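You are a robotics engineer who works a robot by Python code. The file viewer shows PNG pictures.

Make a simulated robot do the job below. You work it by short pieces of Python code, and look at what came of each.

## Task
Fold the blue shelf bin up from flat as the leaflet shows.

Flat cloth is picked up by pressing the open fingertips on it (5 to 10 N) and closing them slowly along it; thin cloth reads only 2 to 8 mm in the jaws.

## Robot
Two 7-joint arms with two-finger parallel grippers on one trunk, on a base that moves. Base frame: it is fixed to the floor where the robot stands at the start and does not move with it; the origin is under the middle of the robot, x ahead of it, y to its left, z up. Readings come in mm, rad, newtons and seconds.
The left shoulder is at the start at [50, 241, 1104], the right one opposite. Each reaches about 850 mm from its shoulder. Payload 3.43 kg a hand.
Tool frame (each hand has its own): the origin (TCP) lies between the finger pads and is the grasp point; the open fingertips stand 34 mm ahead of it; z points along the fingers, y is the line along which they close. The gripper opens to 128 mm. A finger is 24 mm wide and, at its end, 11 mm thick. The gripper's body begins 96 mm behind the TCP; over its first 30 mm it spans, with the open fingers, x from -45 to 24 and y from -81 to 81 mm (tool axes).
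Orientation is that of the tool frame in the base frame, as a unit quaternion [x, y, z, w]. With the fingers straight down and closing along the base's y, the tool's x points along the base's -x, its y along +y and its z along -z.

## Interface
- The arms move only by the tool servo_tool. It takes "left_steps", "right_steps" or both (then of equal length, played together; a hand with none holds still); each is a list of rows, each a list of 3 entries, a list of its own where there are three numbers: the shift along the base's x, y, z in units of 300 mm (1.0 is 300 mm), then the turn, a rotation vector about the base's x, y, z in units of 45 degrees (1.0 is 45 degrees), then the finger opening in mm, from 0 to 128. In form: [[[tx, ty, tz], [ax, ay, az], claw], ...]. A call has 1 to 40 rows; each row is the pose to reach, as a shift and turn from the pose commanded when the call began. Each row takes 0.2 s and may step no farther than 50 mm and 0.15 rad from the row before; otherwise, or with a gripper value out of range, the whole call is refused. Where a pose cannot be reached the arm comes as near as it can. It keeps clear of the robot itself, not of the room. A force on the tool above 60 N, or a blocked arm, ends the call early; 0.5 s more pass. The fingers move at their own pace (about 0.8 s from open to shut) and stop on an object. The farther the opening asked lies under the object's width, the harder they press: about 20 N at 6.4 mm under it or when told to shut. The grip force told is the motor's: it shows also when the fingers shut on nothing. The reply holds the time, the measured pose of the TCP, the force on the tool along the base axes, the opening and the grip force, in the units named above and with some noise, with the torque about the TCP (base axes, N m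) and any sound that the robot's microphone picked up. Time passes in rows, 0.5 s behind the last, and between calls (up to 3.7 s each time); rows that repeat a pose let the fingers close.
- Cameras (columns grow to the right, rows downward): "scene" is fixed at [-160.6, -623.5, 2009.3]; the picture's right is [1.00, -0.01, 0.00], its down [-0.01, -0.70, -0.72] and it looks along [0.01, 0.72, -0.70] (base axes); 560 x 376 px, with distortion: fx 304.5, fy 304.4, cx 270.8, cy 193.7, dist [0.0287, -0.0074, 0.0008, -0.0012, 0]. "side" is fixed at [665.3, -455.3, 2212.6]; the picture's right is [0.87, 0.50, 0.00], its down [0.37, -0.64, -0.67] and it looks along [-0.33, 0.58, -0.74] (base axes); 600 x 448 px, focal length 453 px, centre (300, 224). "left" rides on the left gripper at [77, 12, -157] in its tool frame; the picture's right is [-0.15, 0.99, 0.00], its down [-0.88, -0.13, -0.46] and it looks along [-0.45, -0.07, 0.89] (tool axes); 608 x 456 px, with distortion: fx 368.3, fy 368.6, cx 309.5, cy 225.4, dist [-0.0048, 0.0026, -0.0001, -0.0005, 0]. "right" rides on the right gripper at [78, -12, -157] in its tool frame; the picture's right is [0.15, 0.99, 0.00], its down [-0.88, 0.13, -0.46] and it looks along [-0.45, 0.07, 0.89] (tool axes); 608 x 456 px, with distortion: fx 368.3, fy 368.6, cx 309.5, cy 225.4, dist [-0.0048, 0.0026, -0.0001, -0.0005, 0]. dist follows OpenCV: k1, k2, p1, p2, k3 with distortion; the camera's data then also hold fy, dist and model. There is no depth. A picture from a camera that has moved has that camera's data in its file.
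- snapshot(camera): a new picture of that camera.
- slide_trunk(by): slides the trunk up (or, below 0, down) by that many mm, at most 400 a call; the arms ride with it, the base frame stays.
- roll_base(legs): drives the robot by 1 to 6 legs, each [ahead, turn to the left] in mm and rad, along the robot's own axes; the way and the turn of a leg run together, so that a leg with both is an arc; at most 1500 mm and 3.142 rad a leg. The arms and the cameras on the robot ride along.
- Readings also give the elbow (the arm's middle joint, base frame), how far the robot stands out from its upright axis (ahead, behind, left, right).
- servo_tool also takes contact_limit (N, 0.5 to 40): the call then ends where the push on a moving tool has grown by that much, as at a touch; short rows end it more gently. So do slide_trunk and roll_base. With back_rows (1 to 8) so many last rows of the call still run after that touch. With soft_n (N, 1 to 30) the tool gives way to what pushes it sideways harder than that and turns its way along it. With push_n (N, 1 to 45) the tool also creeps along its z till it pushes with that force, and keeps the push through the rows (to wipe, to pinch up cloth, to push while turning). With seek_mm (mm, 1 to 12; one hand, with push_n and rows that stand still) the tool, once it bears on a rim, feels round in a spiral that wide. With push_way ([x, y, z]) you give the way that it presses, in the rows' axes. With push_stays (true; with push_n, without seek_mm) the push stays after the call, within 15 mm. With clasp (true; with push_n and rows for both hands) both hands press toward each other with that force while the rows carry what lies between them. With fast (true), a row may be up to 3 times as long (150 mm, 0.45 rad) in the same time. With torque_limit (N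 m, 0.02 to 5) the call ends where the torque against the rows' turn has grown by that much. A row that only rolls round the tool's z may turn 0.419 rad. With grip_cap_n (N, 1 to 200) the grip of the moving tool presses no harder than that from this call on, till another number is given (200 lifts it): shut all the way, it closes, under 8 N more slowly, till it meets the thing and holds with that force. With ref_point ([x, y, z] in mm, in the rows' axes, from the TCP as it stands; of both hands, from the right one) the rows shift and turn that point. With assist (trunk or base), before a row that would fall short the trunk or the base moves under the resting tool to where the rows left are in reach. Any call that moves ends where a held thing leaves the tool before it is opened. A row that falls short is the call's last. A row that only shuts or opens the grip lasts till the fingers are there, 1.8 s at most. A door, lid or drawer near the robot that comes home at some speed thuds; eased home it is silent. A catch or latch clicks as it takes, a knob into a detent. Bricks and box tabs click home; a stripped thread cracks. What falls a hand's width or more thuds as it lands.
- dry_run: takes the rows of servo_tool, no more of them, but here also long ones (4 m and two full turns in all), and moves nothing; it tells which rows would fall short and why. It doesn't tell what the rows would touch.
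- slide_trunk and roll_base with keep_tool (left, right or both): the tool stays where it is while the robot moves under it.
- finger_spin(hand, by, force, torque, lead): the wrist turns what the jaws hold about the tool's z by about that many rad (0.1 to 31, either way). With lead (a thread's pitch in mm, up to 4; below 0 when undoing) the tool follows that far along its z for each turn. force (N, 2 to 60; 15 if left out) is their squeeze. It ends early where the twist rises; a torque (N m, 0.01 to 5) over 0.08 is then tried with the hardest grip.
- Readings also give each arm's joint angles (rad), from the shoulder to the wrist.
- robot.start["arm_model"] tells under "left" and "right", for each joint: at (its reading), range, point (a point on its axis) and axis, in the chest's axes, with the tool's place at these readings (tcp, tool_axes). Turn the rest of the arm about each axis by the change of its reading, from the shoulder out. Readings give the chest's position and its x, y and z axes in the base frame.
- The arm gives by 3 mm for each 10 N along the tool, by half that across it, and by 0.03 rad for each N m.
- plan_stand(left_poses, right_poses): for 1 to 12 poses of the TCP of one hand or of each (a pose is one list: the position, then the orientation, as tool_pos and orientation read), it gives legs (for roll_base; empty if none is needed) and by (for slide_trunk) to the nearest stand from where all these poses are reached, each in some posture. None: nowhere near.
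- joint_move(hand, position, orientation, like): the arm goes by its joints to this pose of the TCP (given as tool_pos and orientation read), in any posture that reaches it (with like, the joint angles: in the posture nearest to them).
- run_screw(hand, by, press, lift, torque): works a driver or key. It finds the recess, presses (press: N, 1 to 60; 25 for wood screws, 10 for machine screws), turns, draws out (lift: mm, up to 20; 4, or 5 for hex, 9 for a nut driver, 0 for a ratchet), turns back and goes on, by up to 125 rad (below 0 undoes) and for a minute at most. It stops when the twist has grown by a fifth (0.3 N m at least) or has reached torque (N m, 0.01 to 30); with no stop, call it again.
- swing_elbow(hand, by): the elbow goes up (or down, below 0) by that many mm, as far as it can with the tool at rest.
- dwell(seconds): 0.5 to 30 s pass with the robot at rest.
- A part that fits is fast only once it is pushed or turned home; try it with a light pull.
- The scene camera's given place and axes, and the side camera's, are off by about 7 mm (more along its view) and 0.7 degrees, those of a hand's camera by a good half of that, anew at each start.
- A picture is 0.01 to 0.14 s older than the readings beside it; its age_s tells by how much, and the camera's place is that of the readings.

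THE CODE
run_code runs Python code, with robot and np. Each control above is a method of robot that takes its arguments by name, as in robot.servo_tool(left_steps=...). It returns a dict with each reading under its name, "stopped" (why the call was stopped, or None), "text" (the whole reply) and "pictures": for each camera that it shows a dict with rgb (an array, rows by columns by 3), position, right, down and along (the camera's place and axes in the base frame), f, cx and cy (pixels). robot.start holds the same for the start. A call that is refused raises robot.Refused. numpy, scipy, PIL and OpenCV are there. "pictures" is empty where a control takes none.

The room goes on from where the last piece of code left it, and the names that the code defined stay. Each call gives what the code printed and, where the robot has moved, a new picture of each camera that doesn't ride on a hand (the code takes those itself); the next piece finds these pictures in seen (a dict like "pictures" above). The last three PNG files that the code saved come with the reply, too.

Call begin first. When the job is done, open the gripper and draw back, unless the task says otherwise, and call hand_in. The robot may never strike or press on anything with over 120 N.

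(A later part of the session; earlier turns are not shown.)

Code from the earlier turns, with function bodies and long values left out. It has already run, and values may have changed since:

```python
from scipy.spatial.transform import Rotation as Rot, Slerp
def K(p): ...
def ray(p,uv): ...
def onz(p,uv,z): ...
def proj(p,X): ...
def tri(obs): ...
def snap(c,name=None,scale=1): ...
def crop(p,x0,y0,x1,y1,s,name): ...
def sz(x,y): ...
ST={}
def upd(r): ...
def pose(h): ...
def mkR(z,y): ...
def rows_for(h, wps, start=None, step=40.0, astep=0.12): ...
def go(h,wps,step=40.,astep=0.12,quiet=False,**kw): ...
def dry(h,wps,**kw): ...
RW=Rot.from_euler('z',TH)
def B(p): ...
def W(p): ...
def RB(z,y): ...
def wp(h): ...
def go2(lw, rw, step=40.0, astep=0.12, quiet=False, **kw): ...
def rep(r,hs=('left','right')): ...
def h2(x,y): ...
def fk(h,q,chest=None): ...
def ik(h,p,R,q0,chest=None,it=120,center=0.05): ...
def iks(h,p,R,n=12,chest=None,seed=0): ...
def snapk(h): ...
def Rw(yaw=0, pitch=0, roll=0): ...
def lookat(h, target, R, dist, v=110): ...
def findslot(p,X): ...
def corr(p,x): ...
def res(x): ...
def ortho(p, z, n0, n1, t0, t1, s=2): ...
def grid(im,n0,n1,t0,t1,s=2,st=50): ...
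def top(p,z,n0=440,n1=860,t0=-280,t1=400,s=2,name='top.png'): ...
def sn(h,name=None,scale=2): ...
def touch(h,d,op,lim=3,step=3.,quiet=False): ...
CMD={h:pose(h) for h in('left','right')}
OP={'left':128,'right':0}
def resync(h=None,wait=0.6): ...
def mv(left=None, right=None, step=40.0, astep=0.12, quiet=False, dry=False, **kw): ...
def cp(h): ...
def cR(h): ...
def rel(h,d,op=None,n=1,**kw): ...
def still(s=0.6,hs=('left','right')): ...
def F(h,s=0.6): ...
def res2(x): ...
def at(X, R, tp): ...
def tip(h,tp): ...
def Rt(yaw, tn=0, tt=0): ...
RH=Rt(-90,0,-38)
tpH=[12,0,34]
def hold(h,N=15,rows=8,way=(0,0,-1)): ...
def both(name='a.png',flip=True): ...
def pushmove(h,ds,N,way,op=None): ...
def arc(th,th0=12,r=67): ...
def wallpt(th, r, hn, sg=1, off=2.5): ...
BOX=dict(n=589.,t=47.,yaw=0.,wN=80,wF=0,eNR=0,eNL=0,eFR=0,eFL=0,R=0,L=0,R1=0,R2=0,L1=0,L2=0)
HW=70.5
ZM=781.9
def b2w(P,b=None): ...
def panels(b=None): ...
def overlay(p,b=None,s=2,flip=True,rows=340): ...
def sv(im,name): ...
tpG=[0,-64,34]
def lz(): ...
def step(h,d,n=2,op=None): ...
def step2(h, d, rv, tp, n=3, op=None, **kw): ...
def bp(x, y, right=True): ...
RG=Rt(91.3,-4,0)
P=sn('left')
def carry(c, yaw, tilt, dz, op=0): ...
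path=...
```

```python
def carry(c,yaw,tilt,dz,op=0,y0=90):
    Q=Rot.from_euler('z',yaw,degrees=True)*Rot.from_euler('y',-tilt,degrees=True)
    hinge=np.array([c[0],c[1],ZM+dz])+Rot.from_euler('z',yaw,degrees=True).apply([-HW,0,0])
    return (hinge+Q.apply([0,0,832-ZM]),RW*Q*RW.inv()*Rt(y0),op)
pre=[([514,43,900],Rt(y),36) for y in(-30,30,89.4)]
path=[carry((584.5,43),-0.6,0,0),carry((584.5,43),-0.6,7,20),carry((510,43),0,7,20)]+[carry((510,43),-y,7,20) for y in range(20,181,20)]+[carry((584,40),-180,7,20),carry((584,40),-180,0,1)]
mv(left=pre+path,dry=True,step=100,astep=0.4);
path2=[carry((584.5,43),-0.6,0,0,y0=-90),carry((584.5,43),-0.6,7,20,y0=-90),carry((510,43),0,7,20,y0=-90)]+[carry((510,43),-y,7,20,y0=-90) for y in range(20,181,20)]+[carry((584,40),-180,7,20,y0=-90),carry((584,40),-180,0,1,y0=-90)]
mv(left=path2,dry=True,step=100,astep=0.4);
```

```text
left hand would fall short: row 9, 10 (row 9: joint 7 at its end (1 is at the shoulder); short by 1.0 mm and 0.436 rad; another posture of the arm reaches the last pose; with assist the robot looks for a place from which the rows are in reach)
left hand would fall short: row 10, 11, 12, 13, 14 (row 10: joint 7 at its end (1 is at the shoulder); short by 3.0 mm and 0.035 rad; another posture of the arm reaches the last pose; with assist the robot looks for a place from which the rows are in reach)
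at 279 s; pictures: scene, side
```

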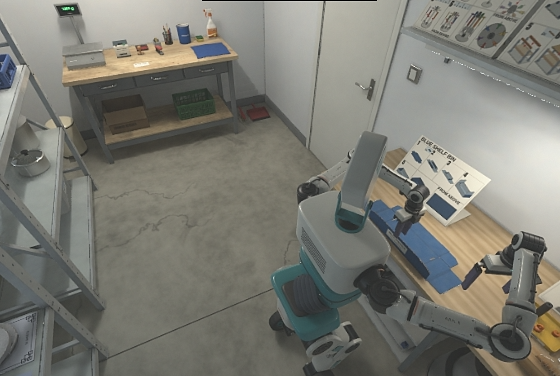

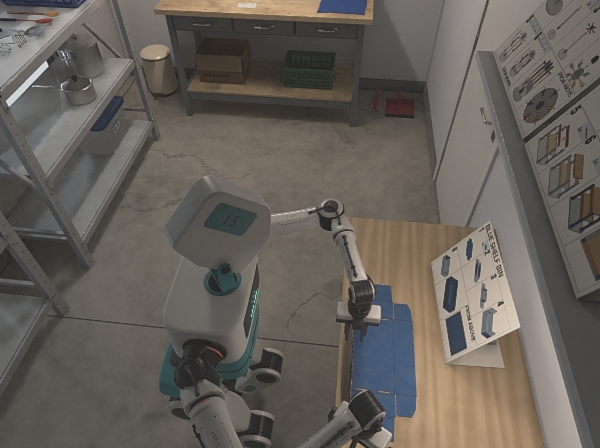

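```python
mv(left=[([513.8,43,832],Rt(-90.6),36,5)],quiet=True)
mv(left=[([513.8,43,832],Rt(-90.6),10,3)],quiet=True)
mv(left=[([513.8,43,832],Rt(-90.6),0,4)],grip_cap_n=14)
a=carry((584.5,43),-0.6,7,20,y0=-90)
mv(left=[a+(6,)]);still(hs=('left',))
P=sn('left','a.png')
```

```text
t=283.0 stopped=None
 left: p=[517.   42.5 831.7] z=[ 0.  0. -1.] y=[ 1.   -0.01  0.  ] F=[0.3 0.4 0. ] T=[-0.02 -0.    0.  ] op=2.9 g=12.3
  | stops so far: 1, the hardest at 107 N
t=284.6 stopped=None
 left: p=[508.4  43.4 850.5] z=[ 0.12  0.   -0.99] y=[ 0.99 -0.01  0.12] F=[ 0.3  0.3 -0.6] T=[-0.01  0.12 -0.01] op=2.2 g=12.6
  | stops so far: 1, the hardest at 107 N
t=285.2 stopped=None
 left: p=[508.5  43.3 850.5] z=[ 0.12  0.   -0.99] y=[ 0.99 -0.01  0.12] F=[ 0.2 -0.6 -1.5] T=[0.03 0.04 0.  ] op=2.2 g=12.4
  | stops so far: 1, the hardest at 107 N
at 285 s; pictures: scene, side, a.png
```

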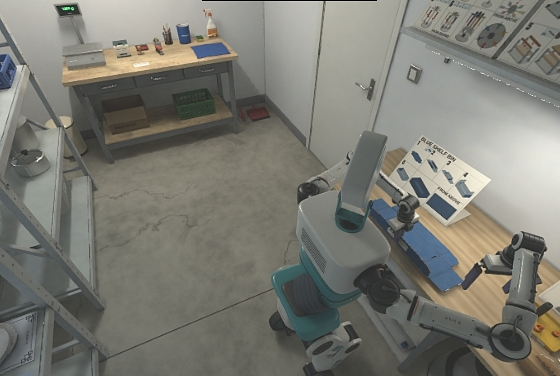

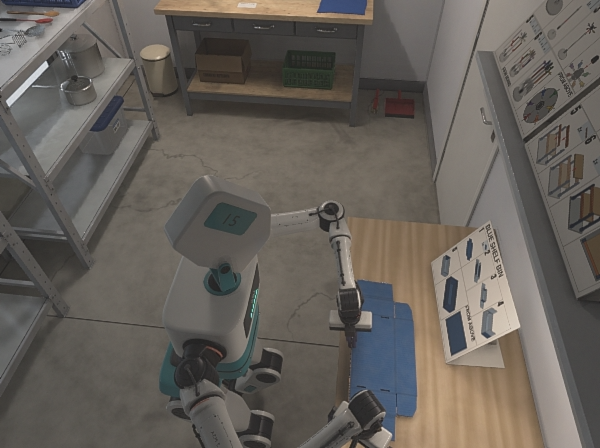

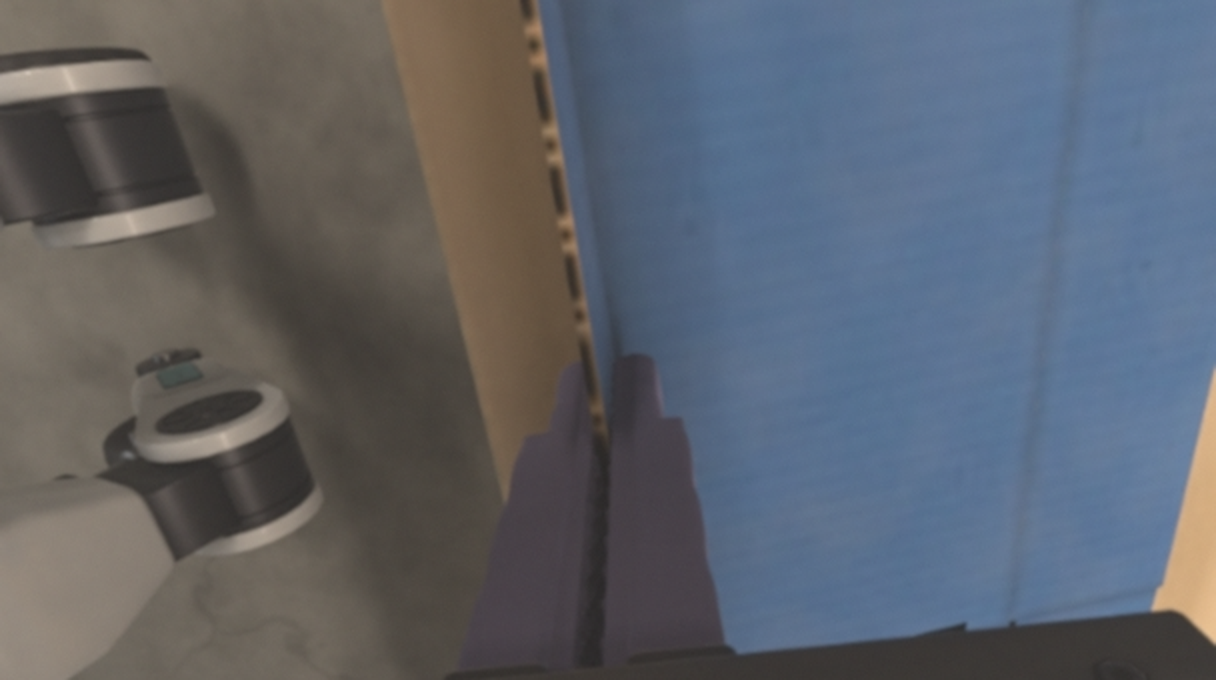

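```python
mv(left=[carry((510,43),0,7,22,y0=-90)+(5,)]+[carry((510,43),-y,7,22,y0=-90)+(3,) for y in(15,30,45)]);still(hs=('left',))
print(ST['left_joint angles'])
```

```text
t=288.6 stopped=None
 left: p=[457.7  98.1 854.7] z=[ 0.09 -0.09 -0.99] y=[ 0.71 -0.7   0.13] F=[-0.4  0.4 -0.3] T=[ 0.04 -0.01 -0.01] op=2.2 g=12.0
  | stops so far: 1, the hardest at 107 N
t=289.2 stopped=None
 left: p=[458.   98.2 854.7] z=[ 0.09 -0.09 -0.99] y=[ 0.71 -0.7   0.12] F=[ 0.1  0.6 -0.6] T=[0.04 0.04 0.01] op=2.2 g=12.5
  | stops so far: 1, the hardest at 107 N
[1.66, 0.641, -1.738, 2.063, 1.504, -1.337, -0.916]
at 289 s; pictures: scene, side
```

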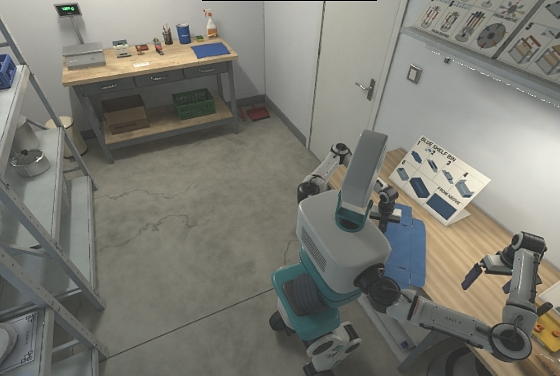

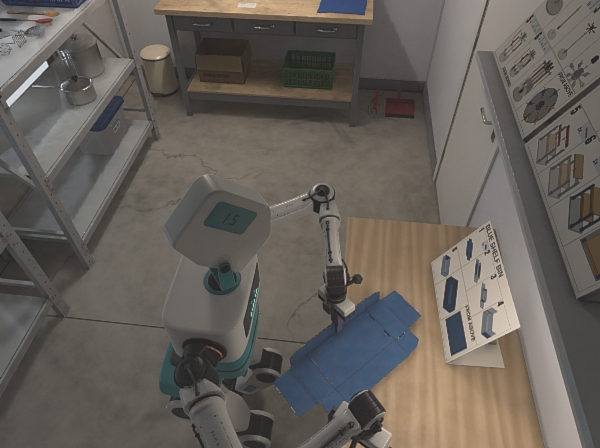

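```python
w=[carry((510,40),-y,7,22,y0=-90)+(3,) for y in(60,75,90,102)]+[carry((525,35),-115,7,22,y0=-90)+(3,)]
r=mv(left=w,dry=True)
if 'every row' in r['text']:
    mv(left=w);print(ST['left_joint angles'])
    mv(left=[carry((525,35),-115,0,4,y0=-90)+(5,)])
    rel('left',[0,0,-6],step=1.5,contact_limit=3);still(hs=('left',))
```

```text
every row is in reach
t=292.5 stopped=None
 left: p=[560.1 105.8 854.8] z=[-0.05 -0.11 -0.99] y=[-0.42 -0.9   0.12] F=[ 1.  -1.7 -1.8] T=[ 0.05 -0.02  0.  ] op=2.2 g=11.7
  | stops so far: 1, the hardest at 107 N
[1.602, 0.506, -1.672, 1.51, 1.703, -1.419, -2.585]
t=293.8 stopped=None
 left: p=[556.8  98.9 838.4] z=[ 0.  0. -1.] y=[-0.42 -0.91 -0.  ] F=[ 0.2 -0.3  0.6] T=[-0.05  0.   -0.02] op=2.2 g=12.4
  | stops so far: 1, the hardest at 107 N
t=295.0 stopped=None
 left: p=[557.4  98.9 831.8] z=[ 0. -0. -1.] y=[-0.42 -0.91 -0.  ] F=[ 0.7  0.3 -0.1] T=[-0.06  0.05  0.03] op=2.2 g=12.3
  | stops so far: 1, the hardest at 107 N
t=295.6 stopped=None
 left: p=[557.3  98.8 831.8] z=[ 0. -0. -1.] y=[-0.42 -0.91 -0.  ] F=[ 0.8  0.2 -0.1] T=[-0.    0.09 -0.02] op=2.2 g=12.4
  | stops so far: 1, the hardest at 107 N
at 296 s; pictures: scene, side
```

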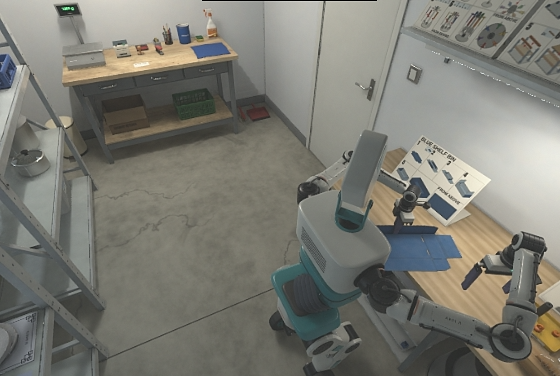

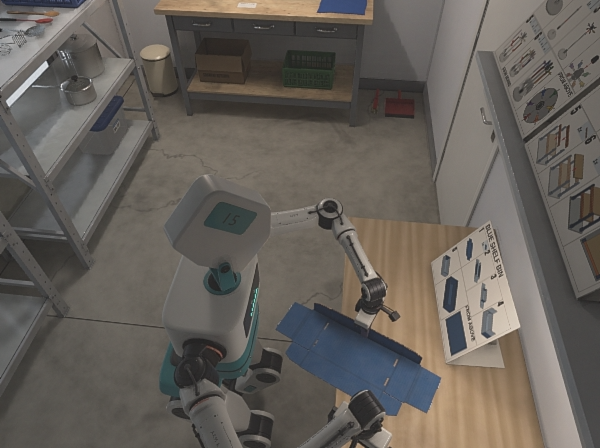

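```python
c0=carry((525,35),-115,0,0,y0=-90)[0]
mv(left=[(cp('left'),cR('left'),36,4),(c0+[0,0,70],cR('left'),36,4)],quiet=True)
mv(left=[(c0+[0,0,70],Rt(y),36) for y in(-145,-85,-25)],quiet=True);still(hs=('left',))
BOX.update(n=526,t=35,yaw=-115)
P=sn('left');sv(overlay(P),'a.png')
```

```text
t=304.5 stopped=None
 left: p=[555.8  99.1 901.8] z=[-0.  0. -1.] y=[0.42 0.91 0.  ] F=[ 0.   0.1 -0.3] T=[-0.02 -0.04 -0.04] op=35.9 g=0.1
  | stops so far: 1, the hardest at 107 N
at 304 s; pictures: scene, side, a.png
```

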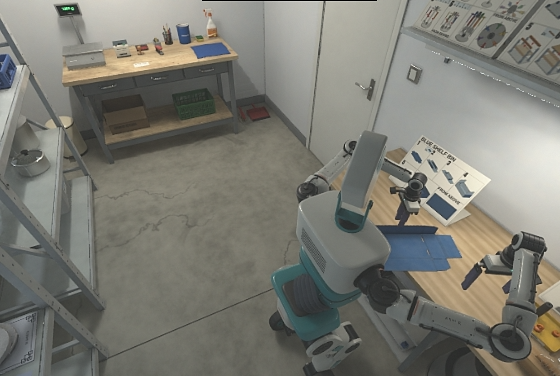

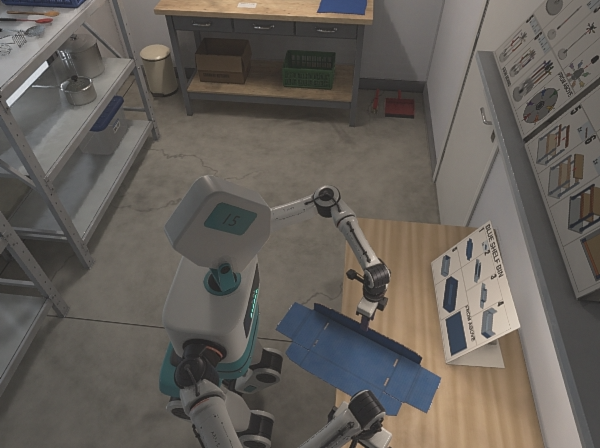

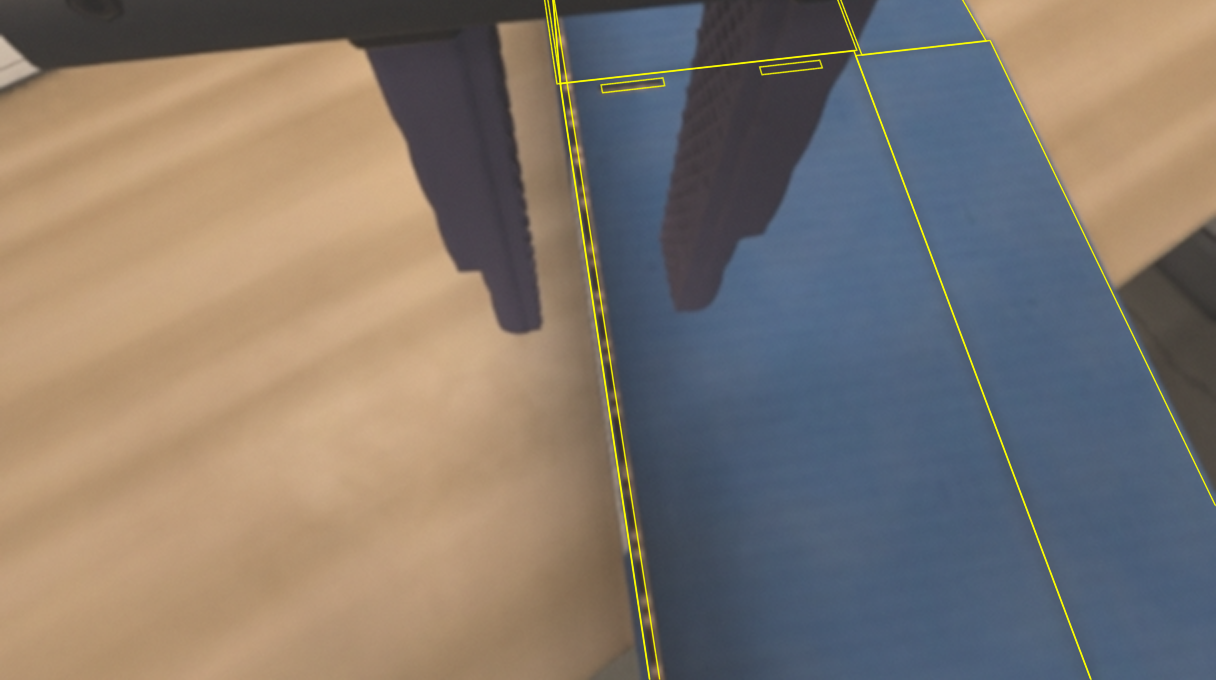

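```python
c0=carry((526,35),-115,0,0)[0]
mv(left=[(c0,Rt(-25),36,5),(c0,Rt(-25),10,3)],quiet=True)
mv(left=[(c0,Rt(-25),0,4)])
w=[carry((526,35),-115,7,22)+(5,)]+[carry((520,t_),-y,7,22)+(3,) for y,t_ in((130,30),(145,25),(160,15),(170,10),(180,5))]
r=mv(left=w,dry=True)
if 'every row' in r['text']:
    mv(left=w)
    r=upd(robot.roll_base(legs=[[65,0]]));resync();print(ST['robot x, y, heading'],W(ST['chest position']))
    mv(left=[carry((584,5),-180,4,12)+(3,),carry((584,5),-180,0,4)+(4,)])
    rel('left',[0,0,-5],step=1.5,contact_limit=3);still(hs=('left',))
```

```text
t=309.5 stopped=None
 left: p=[557.9  99.7 832.7] z=[-0.  0. -1.] y=[ 0.42  0.91 -0.  ] F=[-0.2 -0.5 -0.1] T=[-0.03 -0.06 -0.04] op=2.5 g=12.1
  | stops so far: 1, the hardest at 107 N
every row is in reach
t=314.0 stopped=None
 left: p=[598.1   4.5 852.9] z=[-0.12  0.   -0.99] y=[ 0.99  0.   -0.12] F=[ 0.1  0.3 -0.4] T=[ 0.01 -0.07  0.  ] op=2.3 g=12.4
  | stops so far: 1, the hardest at 107 N
[116.9, 51.6, 0.415] [ 129.202    0.335 1106.5  ]
t=318.3 stopped=None
 left: p=[654.1   4.8 835.2] z=[ 0.  0. -1.] y=[ 1. -0.  0.] F=[-0.2 -0.1 -0.7] T=[-0.01  0.    0.01] op=2.3 g=12.0
  | stops so far: 1, the hardest at 107 N
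t=319.7 stopped=stopped in row 4 (left hand): the force on the tool changed by as much as was asked; the commanded pose now lies on the row's line, as far along as the tool got
 left: p=[652.3   5.1 833.4] z=[-0.  0. -1.] y=[ 1. -0. -0.] F=[ 0.1 -1.5  0.6] T=[-0.04  0.03 -0.01] op=2.3 g=12.6
  | stops so far: 1, the hardest at 107 N
  | stopped in row 4 (left hand): the force on the tool changed by as much as was asked; the commanded pose now lies on the row's line, as far along as the tool got
t=320.3 stopped=None
 left: p=[652.3   5.1 833.4] z=[-0.  0. -1.] y=[ 1. -0. -0.] F=[ 0.4 -0.6  0.2] T=[-0.02  0.06 -0.02] op=2.3 g=12.2
  | stops so far: 1, the hardest at 107 N
at 320 s; pictures: scene, side
```

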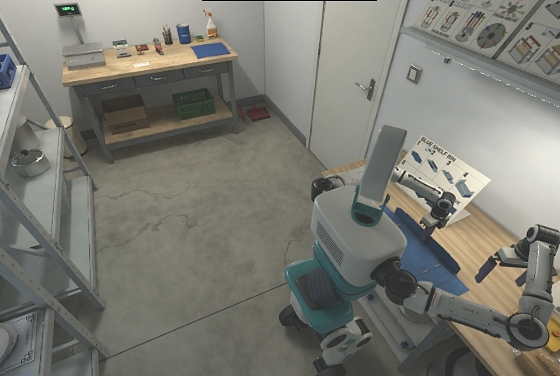

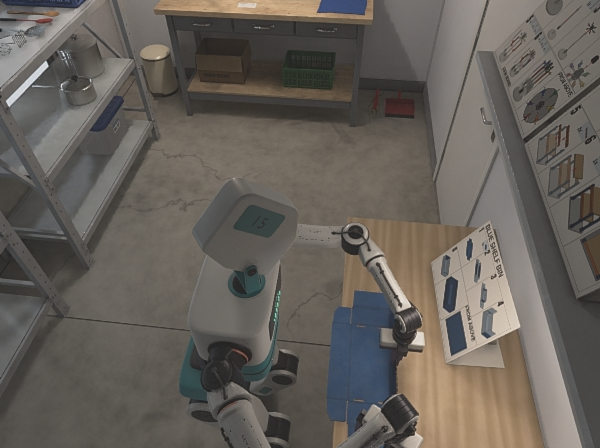

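```python
def rep(r,hs=('left','right')):
    s=f"t={r.get('time_s')} stopped={r.get('stopped')}"
    for h in hs:
        if h+'_tool_pos' in r:
            Rm=(RW.inv()*Rot.from_quat(r[h+'_orientation'])).as_matrix()
            s+=f"\n {h}: p={W(r[h+'_tool_pos']).round(1)} z={Rm[:,2].round(2)} y={Rm[:,1].round(2)} F={W(r[h+'_force']).round(1)} T={W(r[h+'_ft_torque']).round(2)} op={r[h+'_opening']} g={r[h+'_grip_force']}"
    for l in r.get('text','').split('\n'):
        k=l.split(':')[0]
        if l=='stops so far: 1, the hardest at 107 N' or l==r.get('stopped'): continue
        if not(k.startswith(('left_','right_','time_s','trunk travel','robot x','stands out','chest','right joints allow','left joints allow'))): s+='\n  | '+l
    print(s)
mv(left=[(cp('left'),cR('left'),36,4),(cp('left')+[0,0,80],cR('left'),36,4)],quiet=True)
mv(left=[([590,20,1000],Rt(0),128)],quiet=True);still(hs=('left',))
BOX.update(n=583,t=5,yaw=0,wN=0,wF=90)
P=sn('left');sv(overlay(P),'a.png');top(P,783.4,n0=420,n1=860,t0=-340,t1=360);
```

```text
t=326.6 stopped=None
 left: p=[ 591.7   19.5 1001.2] z=[ 0.  0. -1.] y=[-0.  1.  0.] F=[-0.3 -0.2 -0.1] T=[ 0.   -0.02  0.01] op=128.0 g=0.1
at 327 s; pictures: scene, side, a.png, top.png
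```

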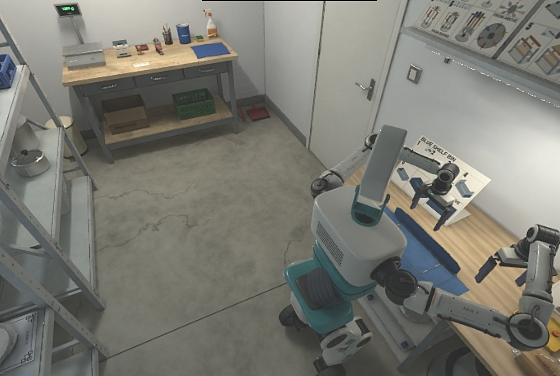

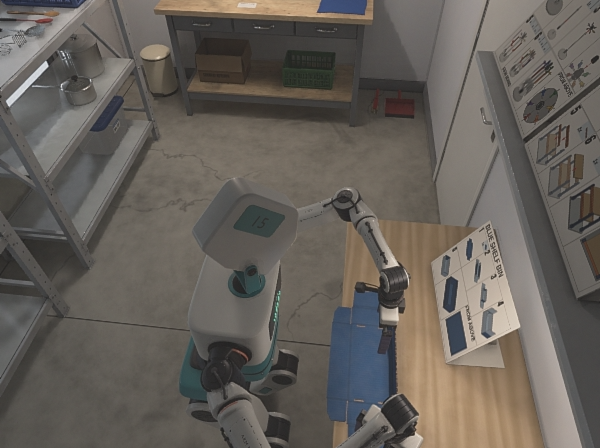

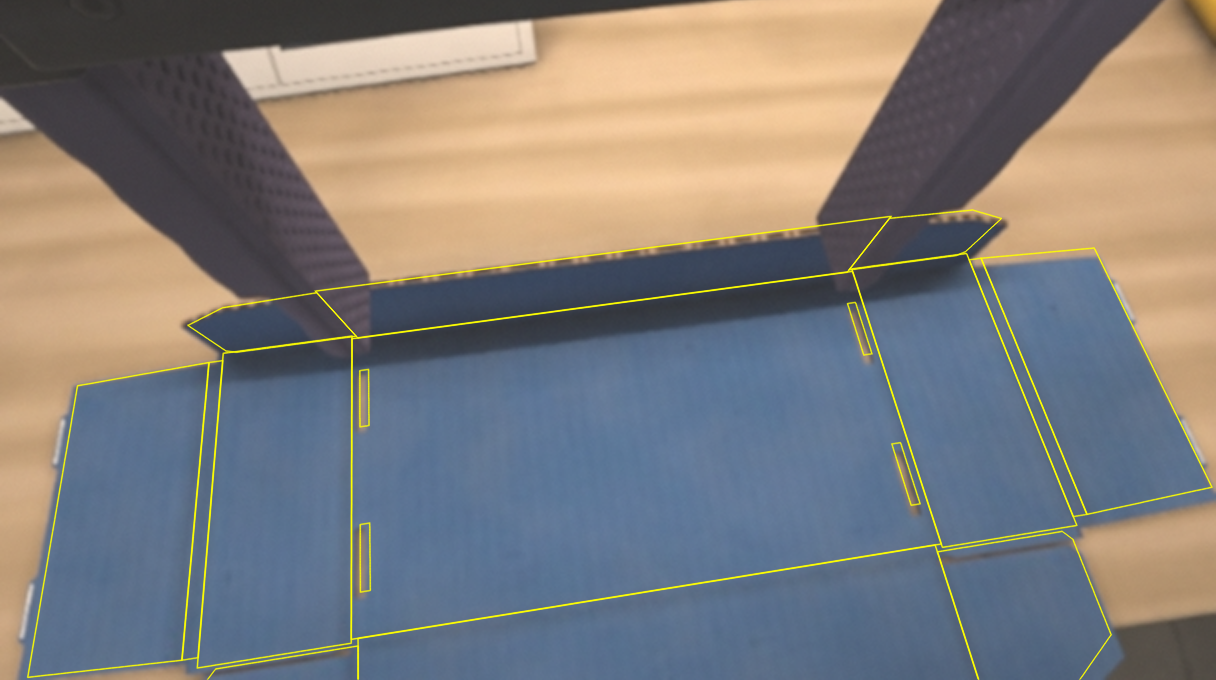

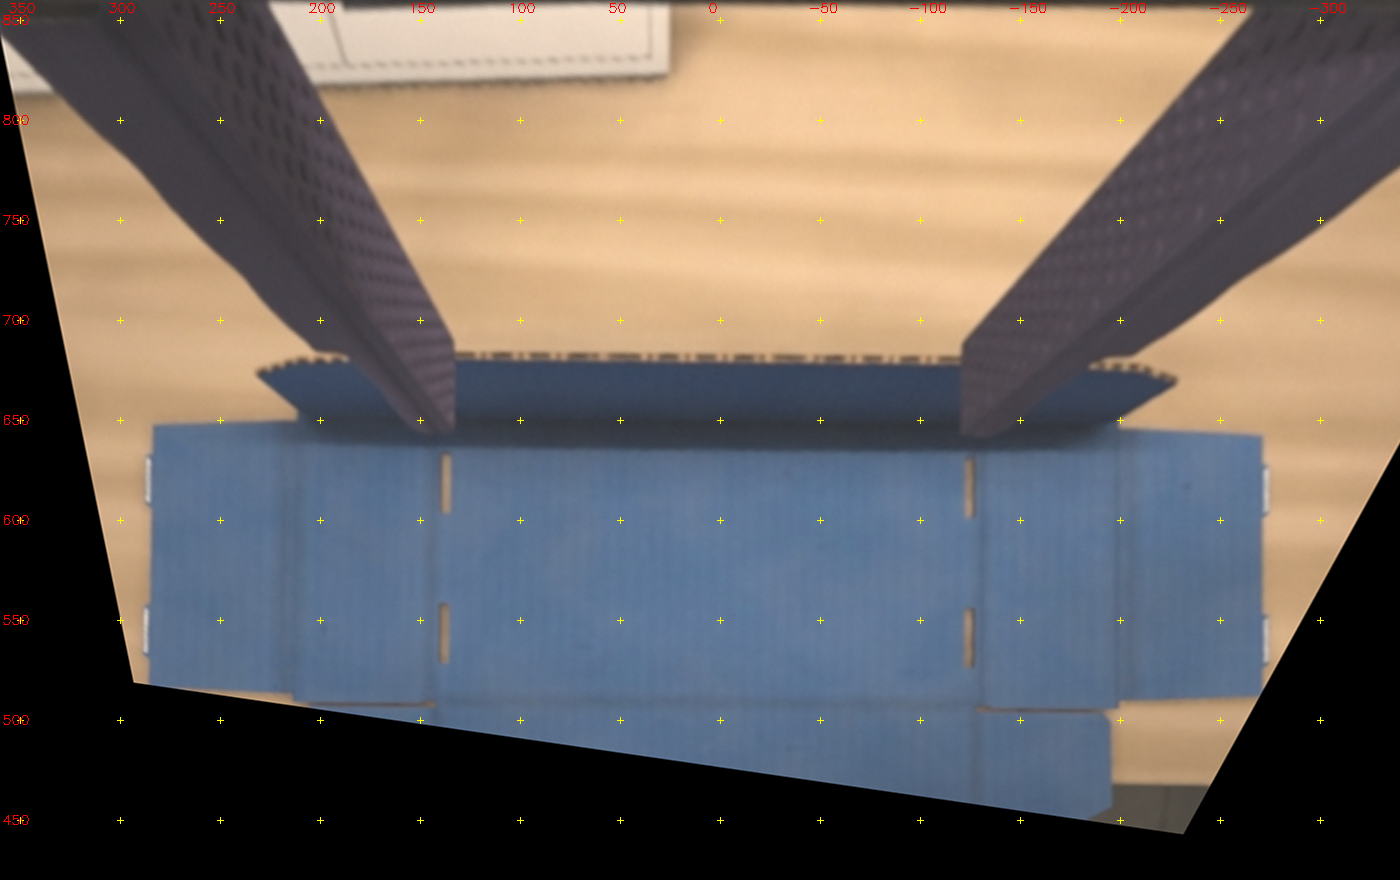

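```python
BOX.update(n=580,t=6,yaw=-0.5)
def press(h,N=16,op=None):
    # plain position hold: touch, then go deeper in small steps
    mv(**{h:[(cp(h)+[0,0,-16],cR(h),OP[h])]},step=2,contact_limit=3,quiet=True)
    for i in range(6):
        f=F(h,.5)
        if f[2]>N-2.5: break
        step(h,[0,0,-min(3,(N-f[2])/4.)])
    CMD[h]=pose(h);print(h,'holds',f.round(1),wp(h).round(1))
def lift(h,dz=15,d=(0,0)):
    step(h,[d[0],d[1],dz],3);resync(h,0.5)
mv(left=[(at([590,45,900],RH,tpH),RH,18),(at([590,45,793],RH,tpH),RH,18,5)],quiet=True)
press('left',17)
RF=Rt(89.5,17,0);tpF=[0,32,34]
w=[(at([436,-150,900],RF,tpF),RF,64),(at([436,-15,830],RF,tpF),RF,64),(at([436,-15,771],RF,tpF),RF,64,4)]
r=mv(right=w+[(at(wallpt(90,57,510)+[0,-15,0],RF,tpF),RF,64),(at(wallpt(132,57,510)+[0,-15,0],RF,tpF),RF,64)],dry=True)
if 'every row' in r['text']:
    mv(right=w,quiet=True);still();print(tip('right',tpF));PL,PR=both()
```

```text
t=333.6 stopped=stopped in row 8 (left hand): the force on the tool changed by as much as was asked; the commanded pose now lies on the row's line, as far along as the tool got
 left: p=[591.7  55.  816.9] z=[ 0.   -0.62 -0.79] y=[ 1.    0.01 -0.  ] F=[-1.4  0.2  0.5] T=[ 0.   -0.02  0.01] op=17.9 g=0.1
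left holds [-1.3  0.2 15.8] [590.5  54.9 816.3]
every row is in reach
t=342.3 stopped=None
 left: p=[590.6  54.9 816.3] z=[ 0.01 -0.63 -0.78] y=[1.   0.01 0.  ] F=[-1.3  1.2 16.2] T=[-0.19  0.08 -0.05] op=18.0 g=0.0
 right: p=[455.3 -15.5 810.6] z=[ 0.29  0.   -0.96] y=[-0.96  0.01 -0.29] F=[-0.3 -0.3 -0.2] T=[-0.04  0.01  0.03] op=64.1 g=0.1
[434.699 -15.198 768.703]
at 342 s; pictures: scene, side, a.png
```

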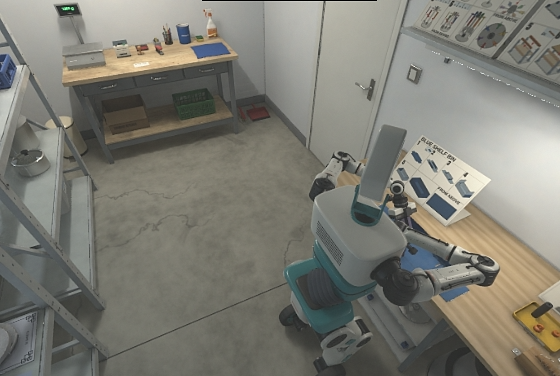

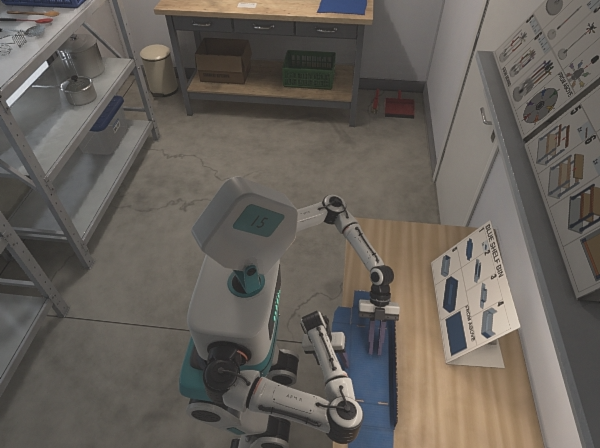

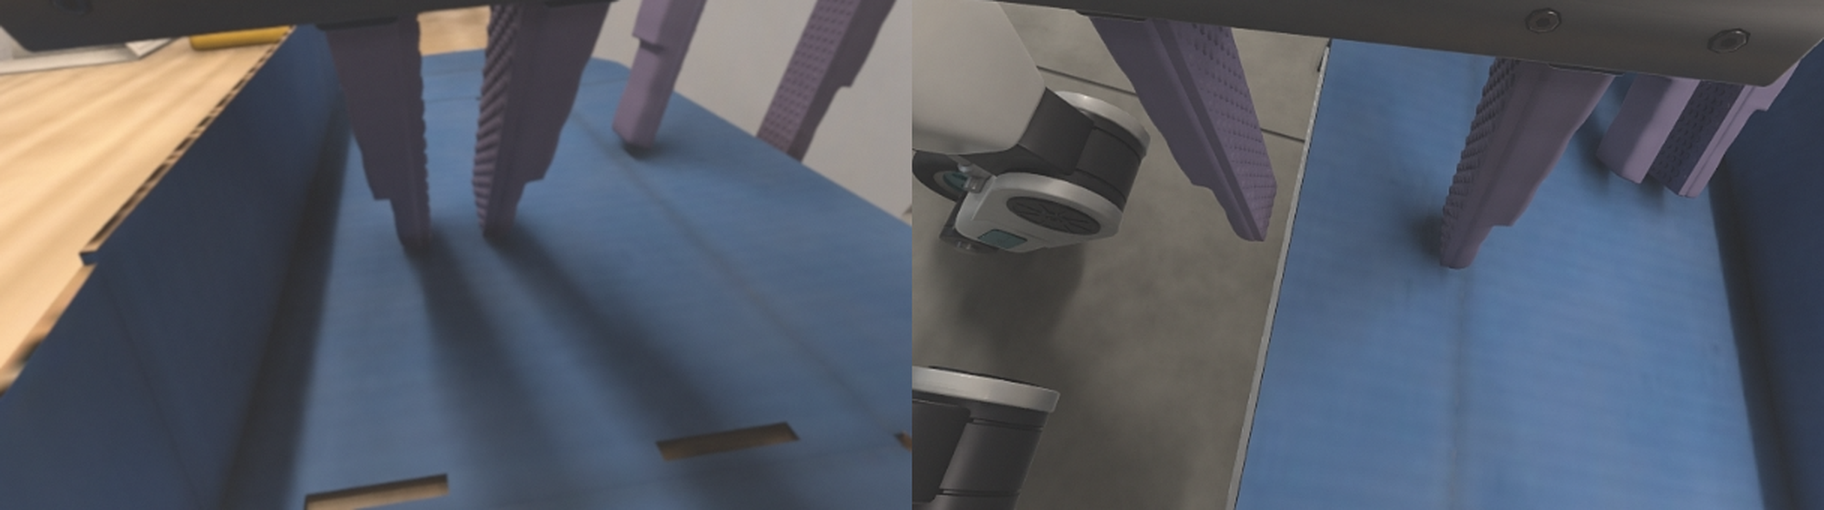

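```python
rel('right',[16,0,1],step=2,contact_limit=2.5,quiet=True);print(tip('right',tpF))
step('right',[2.5,0,0]);f=F('right',.5);print(f,tip('right',tpF))
th=0
for th2 in(5,10,15,20,25,31,38,45,52):
    tgt=5.5
    d=arc(th2,th)+[np.clip((tgt+f[0])*0.35,-1,1.5),0,0]
    step('right',d);f=F('right',0.5);th=th2
    print(th,tip('right',tpF).round(1),f.round(1),W(ST['left_force']).round(1),ST['right_opening'])
    if abs(f[0])<1 and abs(f[2])<1 and th>6: break
resync('right',0);PL,PR=both()
```

```text
t=344.5 stopped=stopped in row 8 (right hand): the force on the tool changed by as much as was asked; the commanded pose now lies on the row's line, as far along as the tool got
 right: p=[465.8 -14.5 812.6] z=[ 0.29  0.   -0.96] y=[-0.96  0.01 -0.29] F=[-0.8 -0.1  0.8] T=[ 0.   -0.02  0.01] op=64.1 g=0.2
[445.174 -14.241 770.703]
[-1.256 -0.867 -0.2  ] [448.415 -14.44  771.116]
5 [450.2 -14.1 776.4] [-2.1 -0.4 -1.5] [ 1.4 -0.2  3.7] 64.6
10 [453.1 -13.9 782.6] [-3.3 -1.3 -1.4] [2.7 0.2 4.6] 64.9
15 [453.4 -15.  788.7] [-3.8 -1.1 -1.6] [2.5 1.1 6.4] 64.8
20 [455.8 -16.  793.9] [-5.3 -1.4 -1.9] [ 3.9 -1.1  7.7] 65.5
25 [456.9 -17.2 797.9] [-5.6 -1.8 -3. ] [4.4 0.8 7.1] 65.8
31 [460.3 -16.9 805.1] [-7.1 -2.  -2.9] [4.4 1.3 8.7] 65.9
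38 [464.3 -16.1 810.2] [-6.8 -2.8 -2.1] [5.9 0.1 8.9] 65.9
45 [468.1 -16.7 818.8] [-6.1 -2.7 -2.7] [5.5 0.8 7.9] 65.6
52 [475.3 -17.4 823.8] [-5.5 -0.9 -1.7] [ 4.1 -0.3  6.1] 65.6
at 357 s; pictures: scene, side, a.png
```

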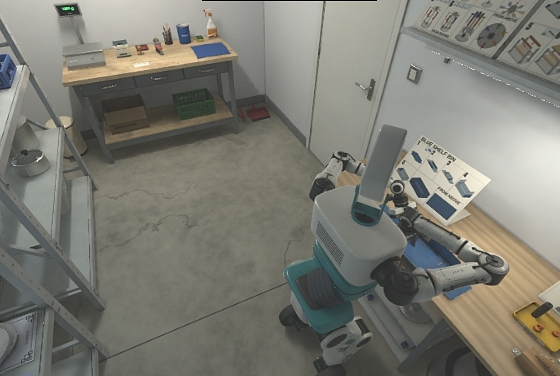

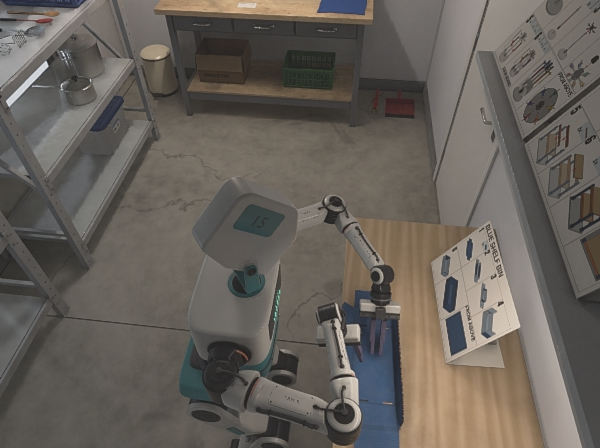

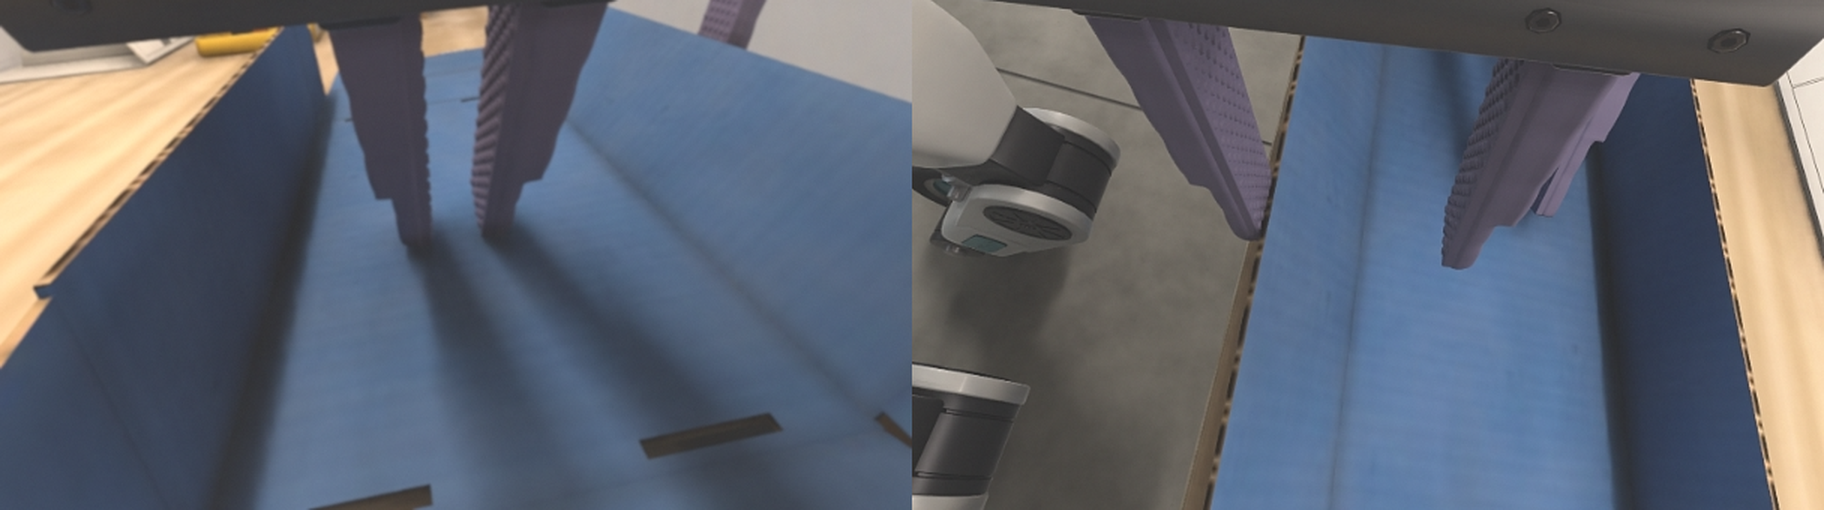

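```python
hold('left',16);still()
PL,PR=sn('left'),sn('right')
BOX.update(n=586,t=7,yaw=-0.5,wN=48)
sv(np.vstack([overlay(PL),overlay(PR)]),'b.png')
```

```text
t=359.0 stopped=None
 left: p=[594.7  55.2 816. ] z=[ 0.02 -0.64 -0.77] y=[1.   0.01 0.01] F=[ 1.1  3.1 17.6] T=[-0.13  0.05  0.02] op=17.0 g=0.1
t=359.6 stopped=None
 left: p=[594.8  55.3 816. ] z=[ 0.02 -0.64 -0.77] y=[1.   0.01 0.01] F=[ 1.1  3.1 17.2] T=[-0.12  0.08  0.05] op=17.0 g=0.0
 right: p=[496.7 -16.2 866.4] z=[ 0.29  0.   -0.96] y=[-0.96  0.   -0.29] F=[-4.5 -0.3 -1.9] T=[-0.06  0.06  0.02] op=64.8 g=2.0
at 360 s; pictures: scene, side, b.png
```

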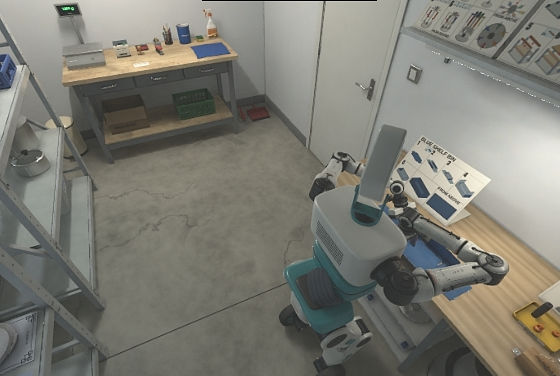

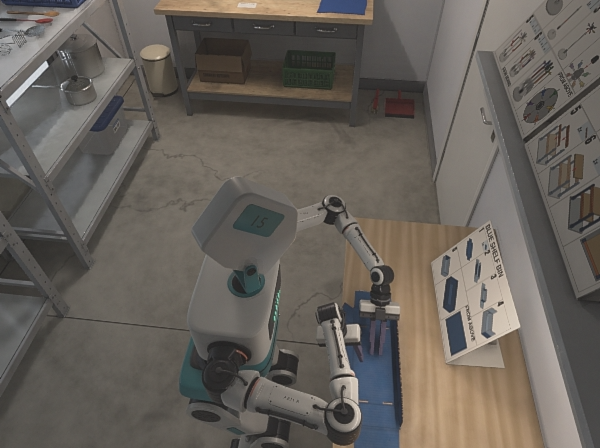

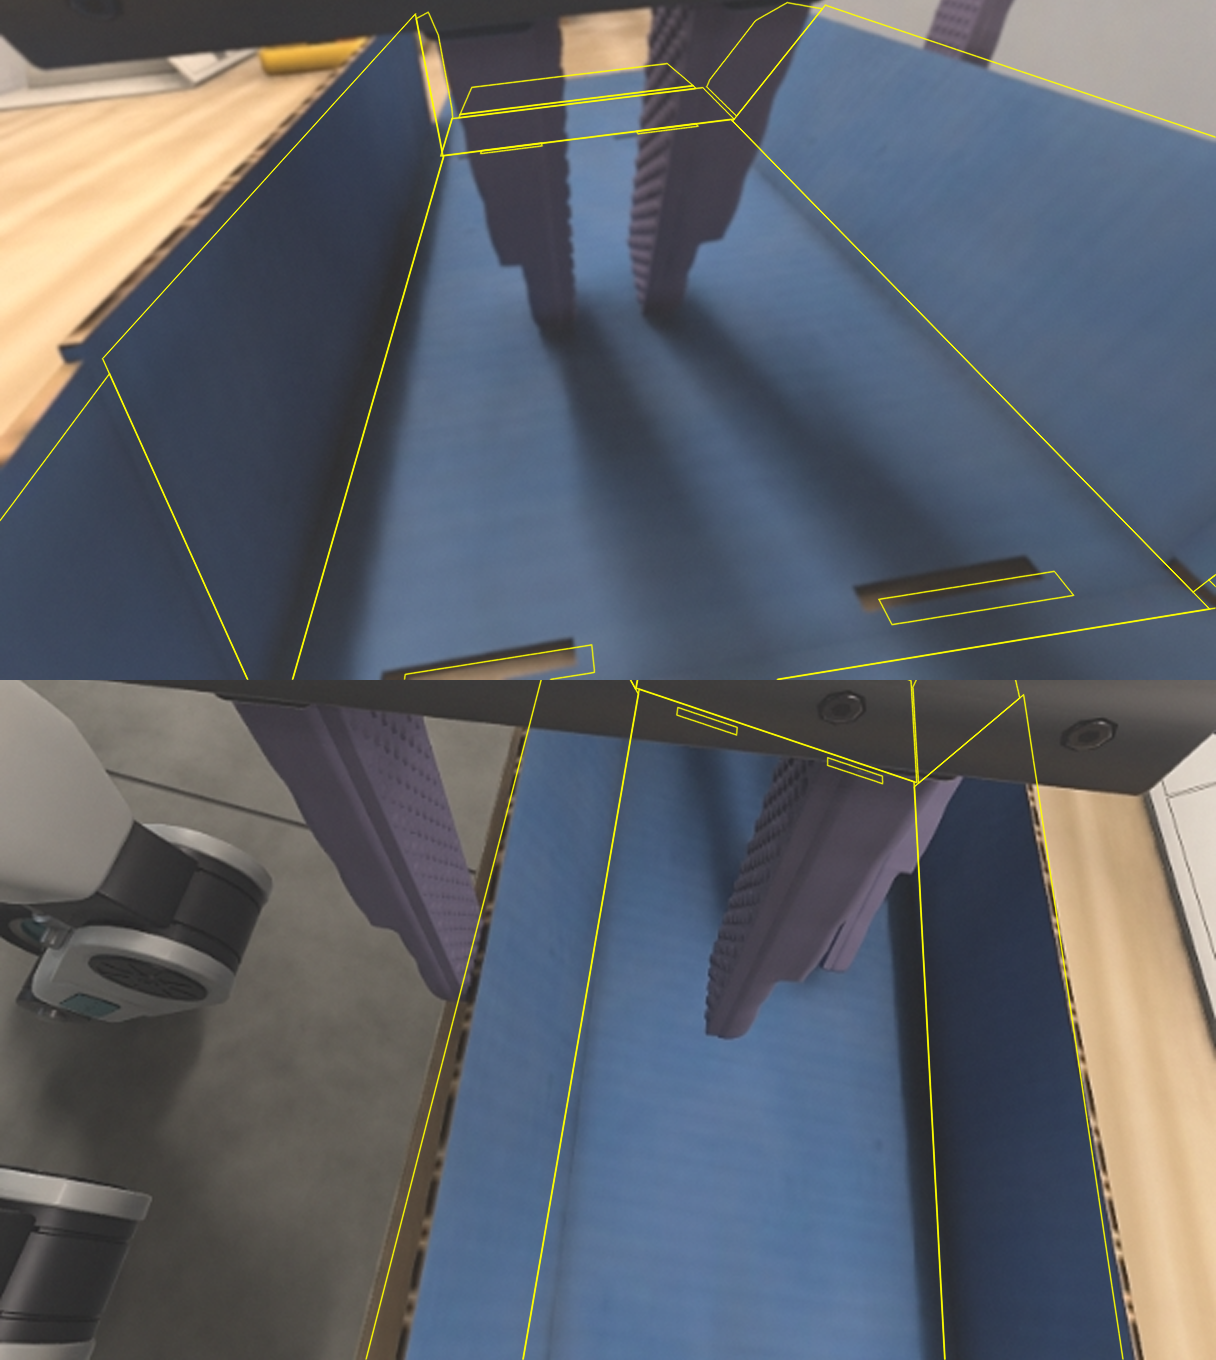

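```python
HN=521.
resync('right',0)
mv(right=[(at(wallpt(th,57,HN)+[0,-16,0],RF,tpF),RF,64,2) for th in(50,57,64,72,80,88,96,102)],quiet=True)
f=F('right');print(tip('right',tpF).round(1),f.round(1),W(ST['left_force']).round(1),wp('left').round(1))
mv(right=[(at(wallpt(th,57,HN)+[0,-16,0],RF,tpF),RF,64,2) for th in(90,78,66,56)],quiet=True)
lift('left',14)
mv(left=[(at([614,45,792],RH,tpH),RH,18,3),(at([614,45,786],RH,tpH),RH,18,3)],quiet=True)
hold('left',17);still()
PL,PR=sn('left'),sn('right')
BOX.update(n=591,t=4.5,yaw=1.5,wN=65)
sv(np.vstack([overlay(PL),overlay(PR)]),'b.png')
```

```text
[529.1 -15.2 839.7] [-4.   0.9  1.2] [ 3.4  1.7 15.5] [594.8  55.2 816. ]
t=370.2 stopped=None
 left: p=[614.7  56.3 816.7] z=[ 0.   -0.62 -0.79] y=[ 1. -0.  0.] F=[-4.   3.3 16.6] T=[-0.06  0.17 -0.02] op=18.0 g=0.2
t=370.8 stopped=None
 left: p=[614.7  56.3 816.8] z=[ 0.   -0.62 -0.79] y=[ 1. -0.  0.] F=[-4.3  3.5 17.6] T=[-0.08  0.16 -0.07] op=18.0 g=0.1
 right: p=[507.6 -15.4 870.5] z=[ 0.3  -0.01 -0.95] y=[-0.95  0.01 -0.3 ] F=[ 0.5  0.1 -0.6] T=[-0.01  0.01  0.03] op=64.0 g=0.1
at 371 s; pictures: scene, side, b.png
```

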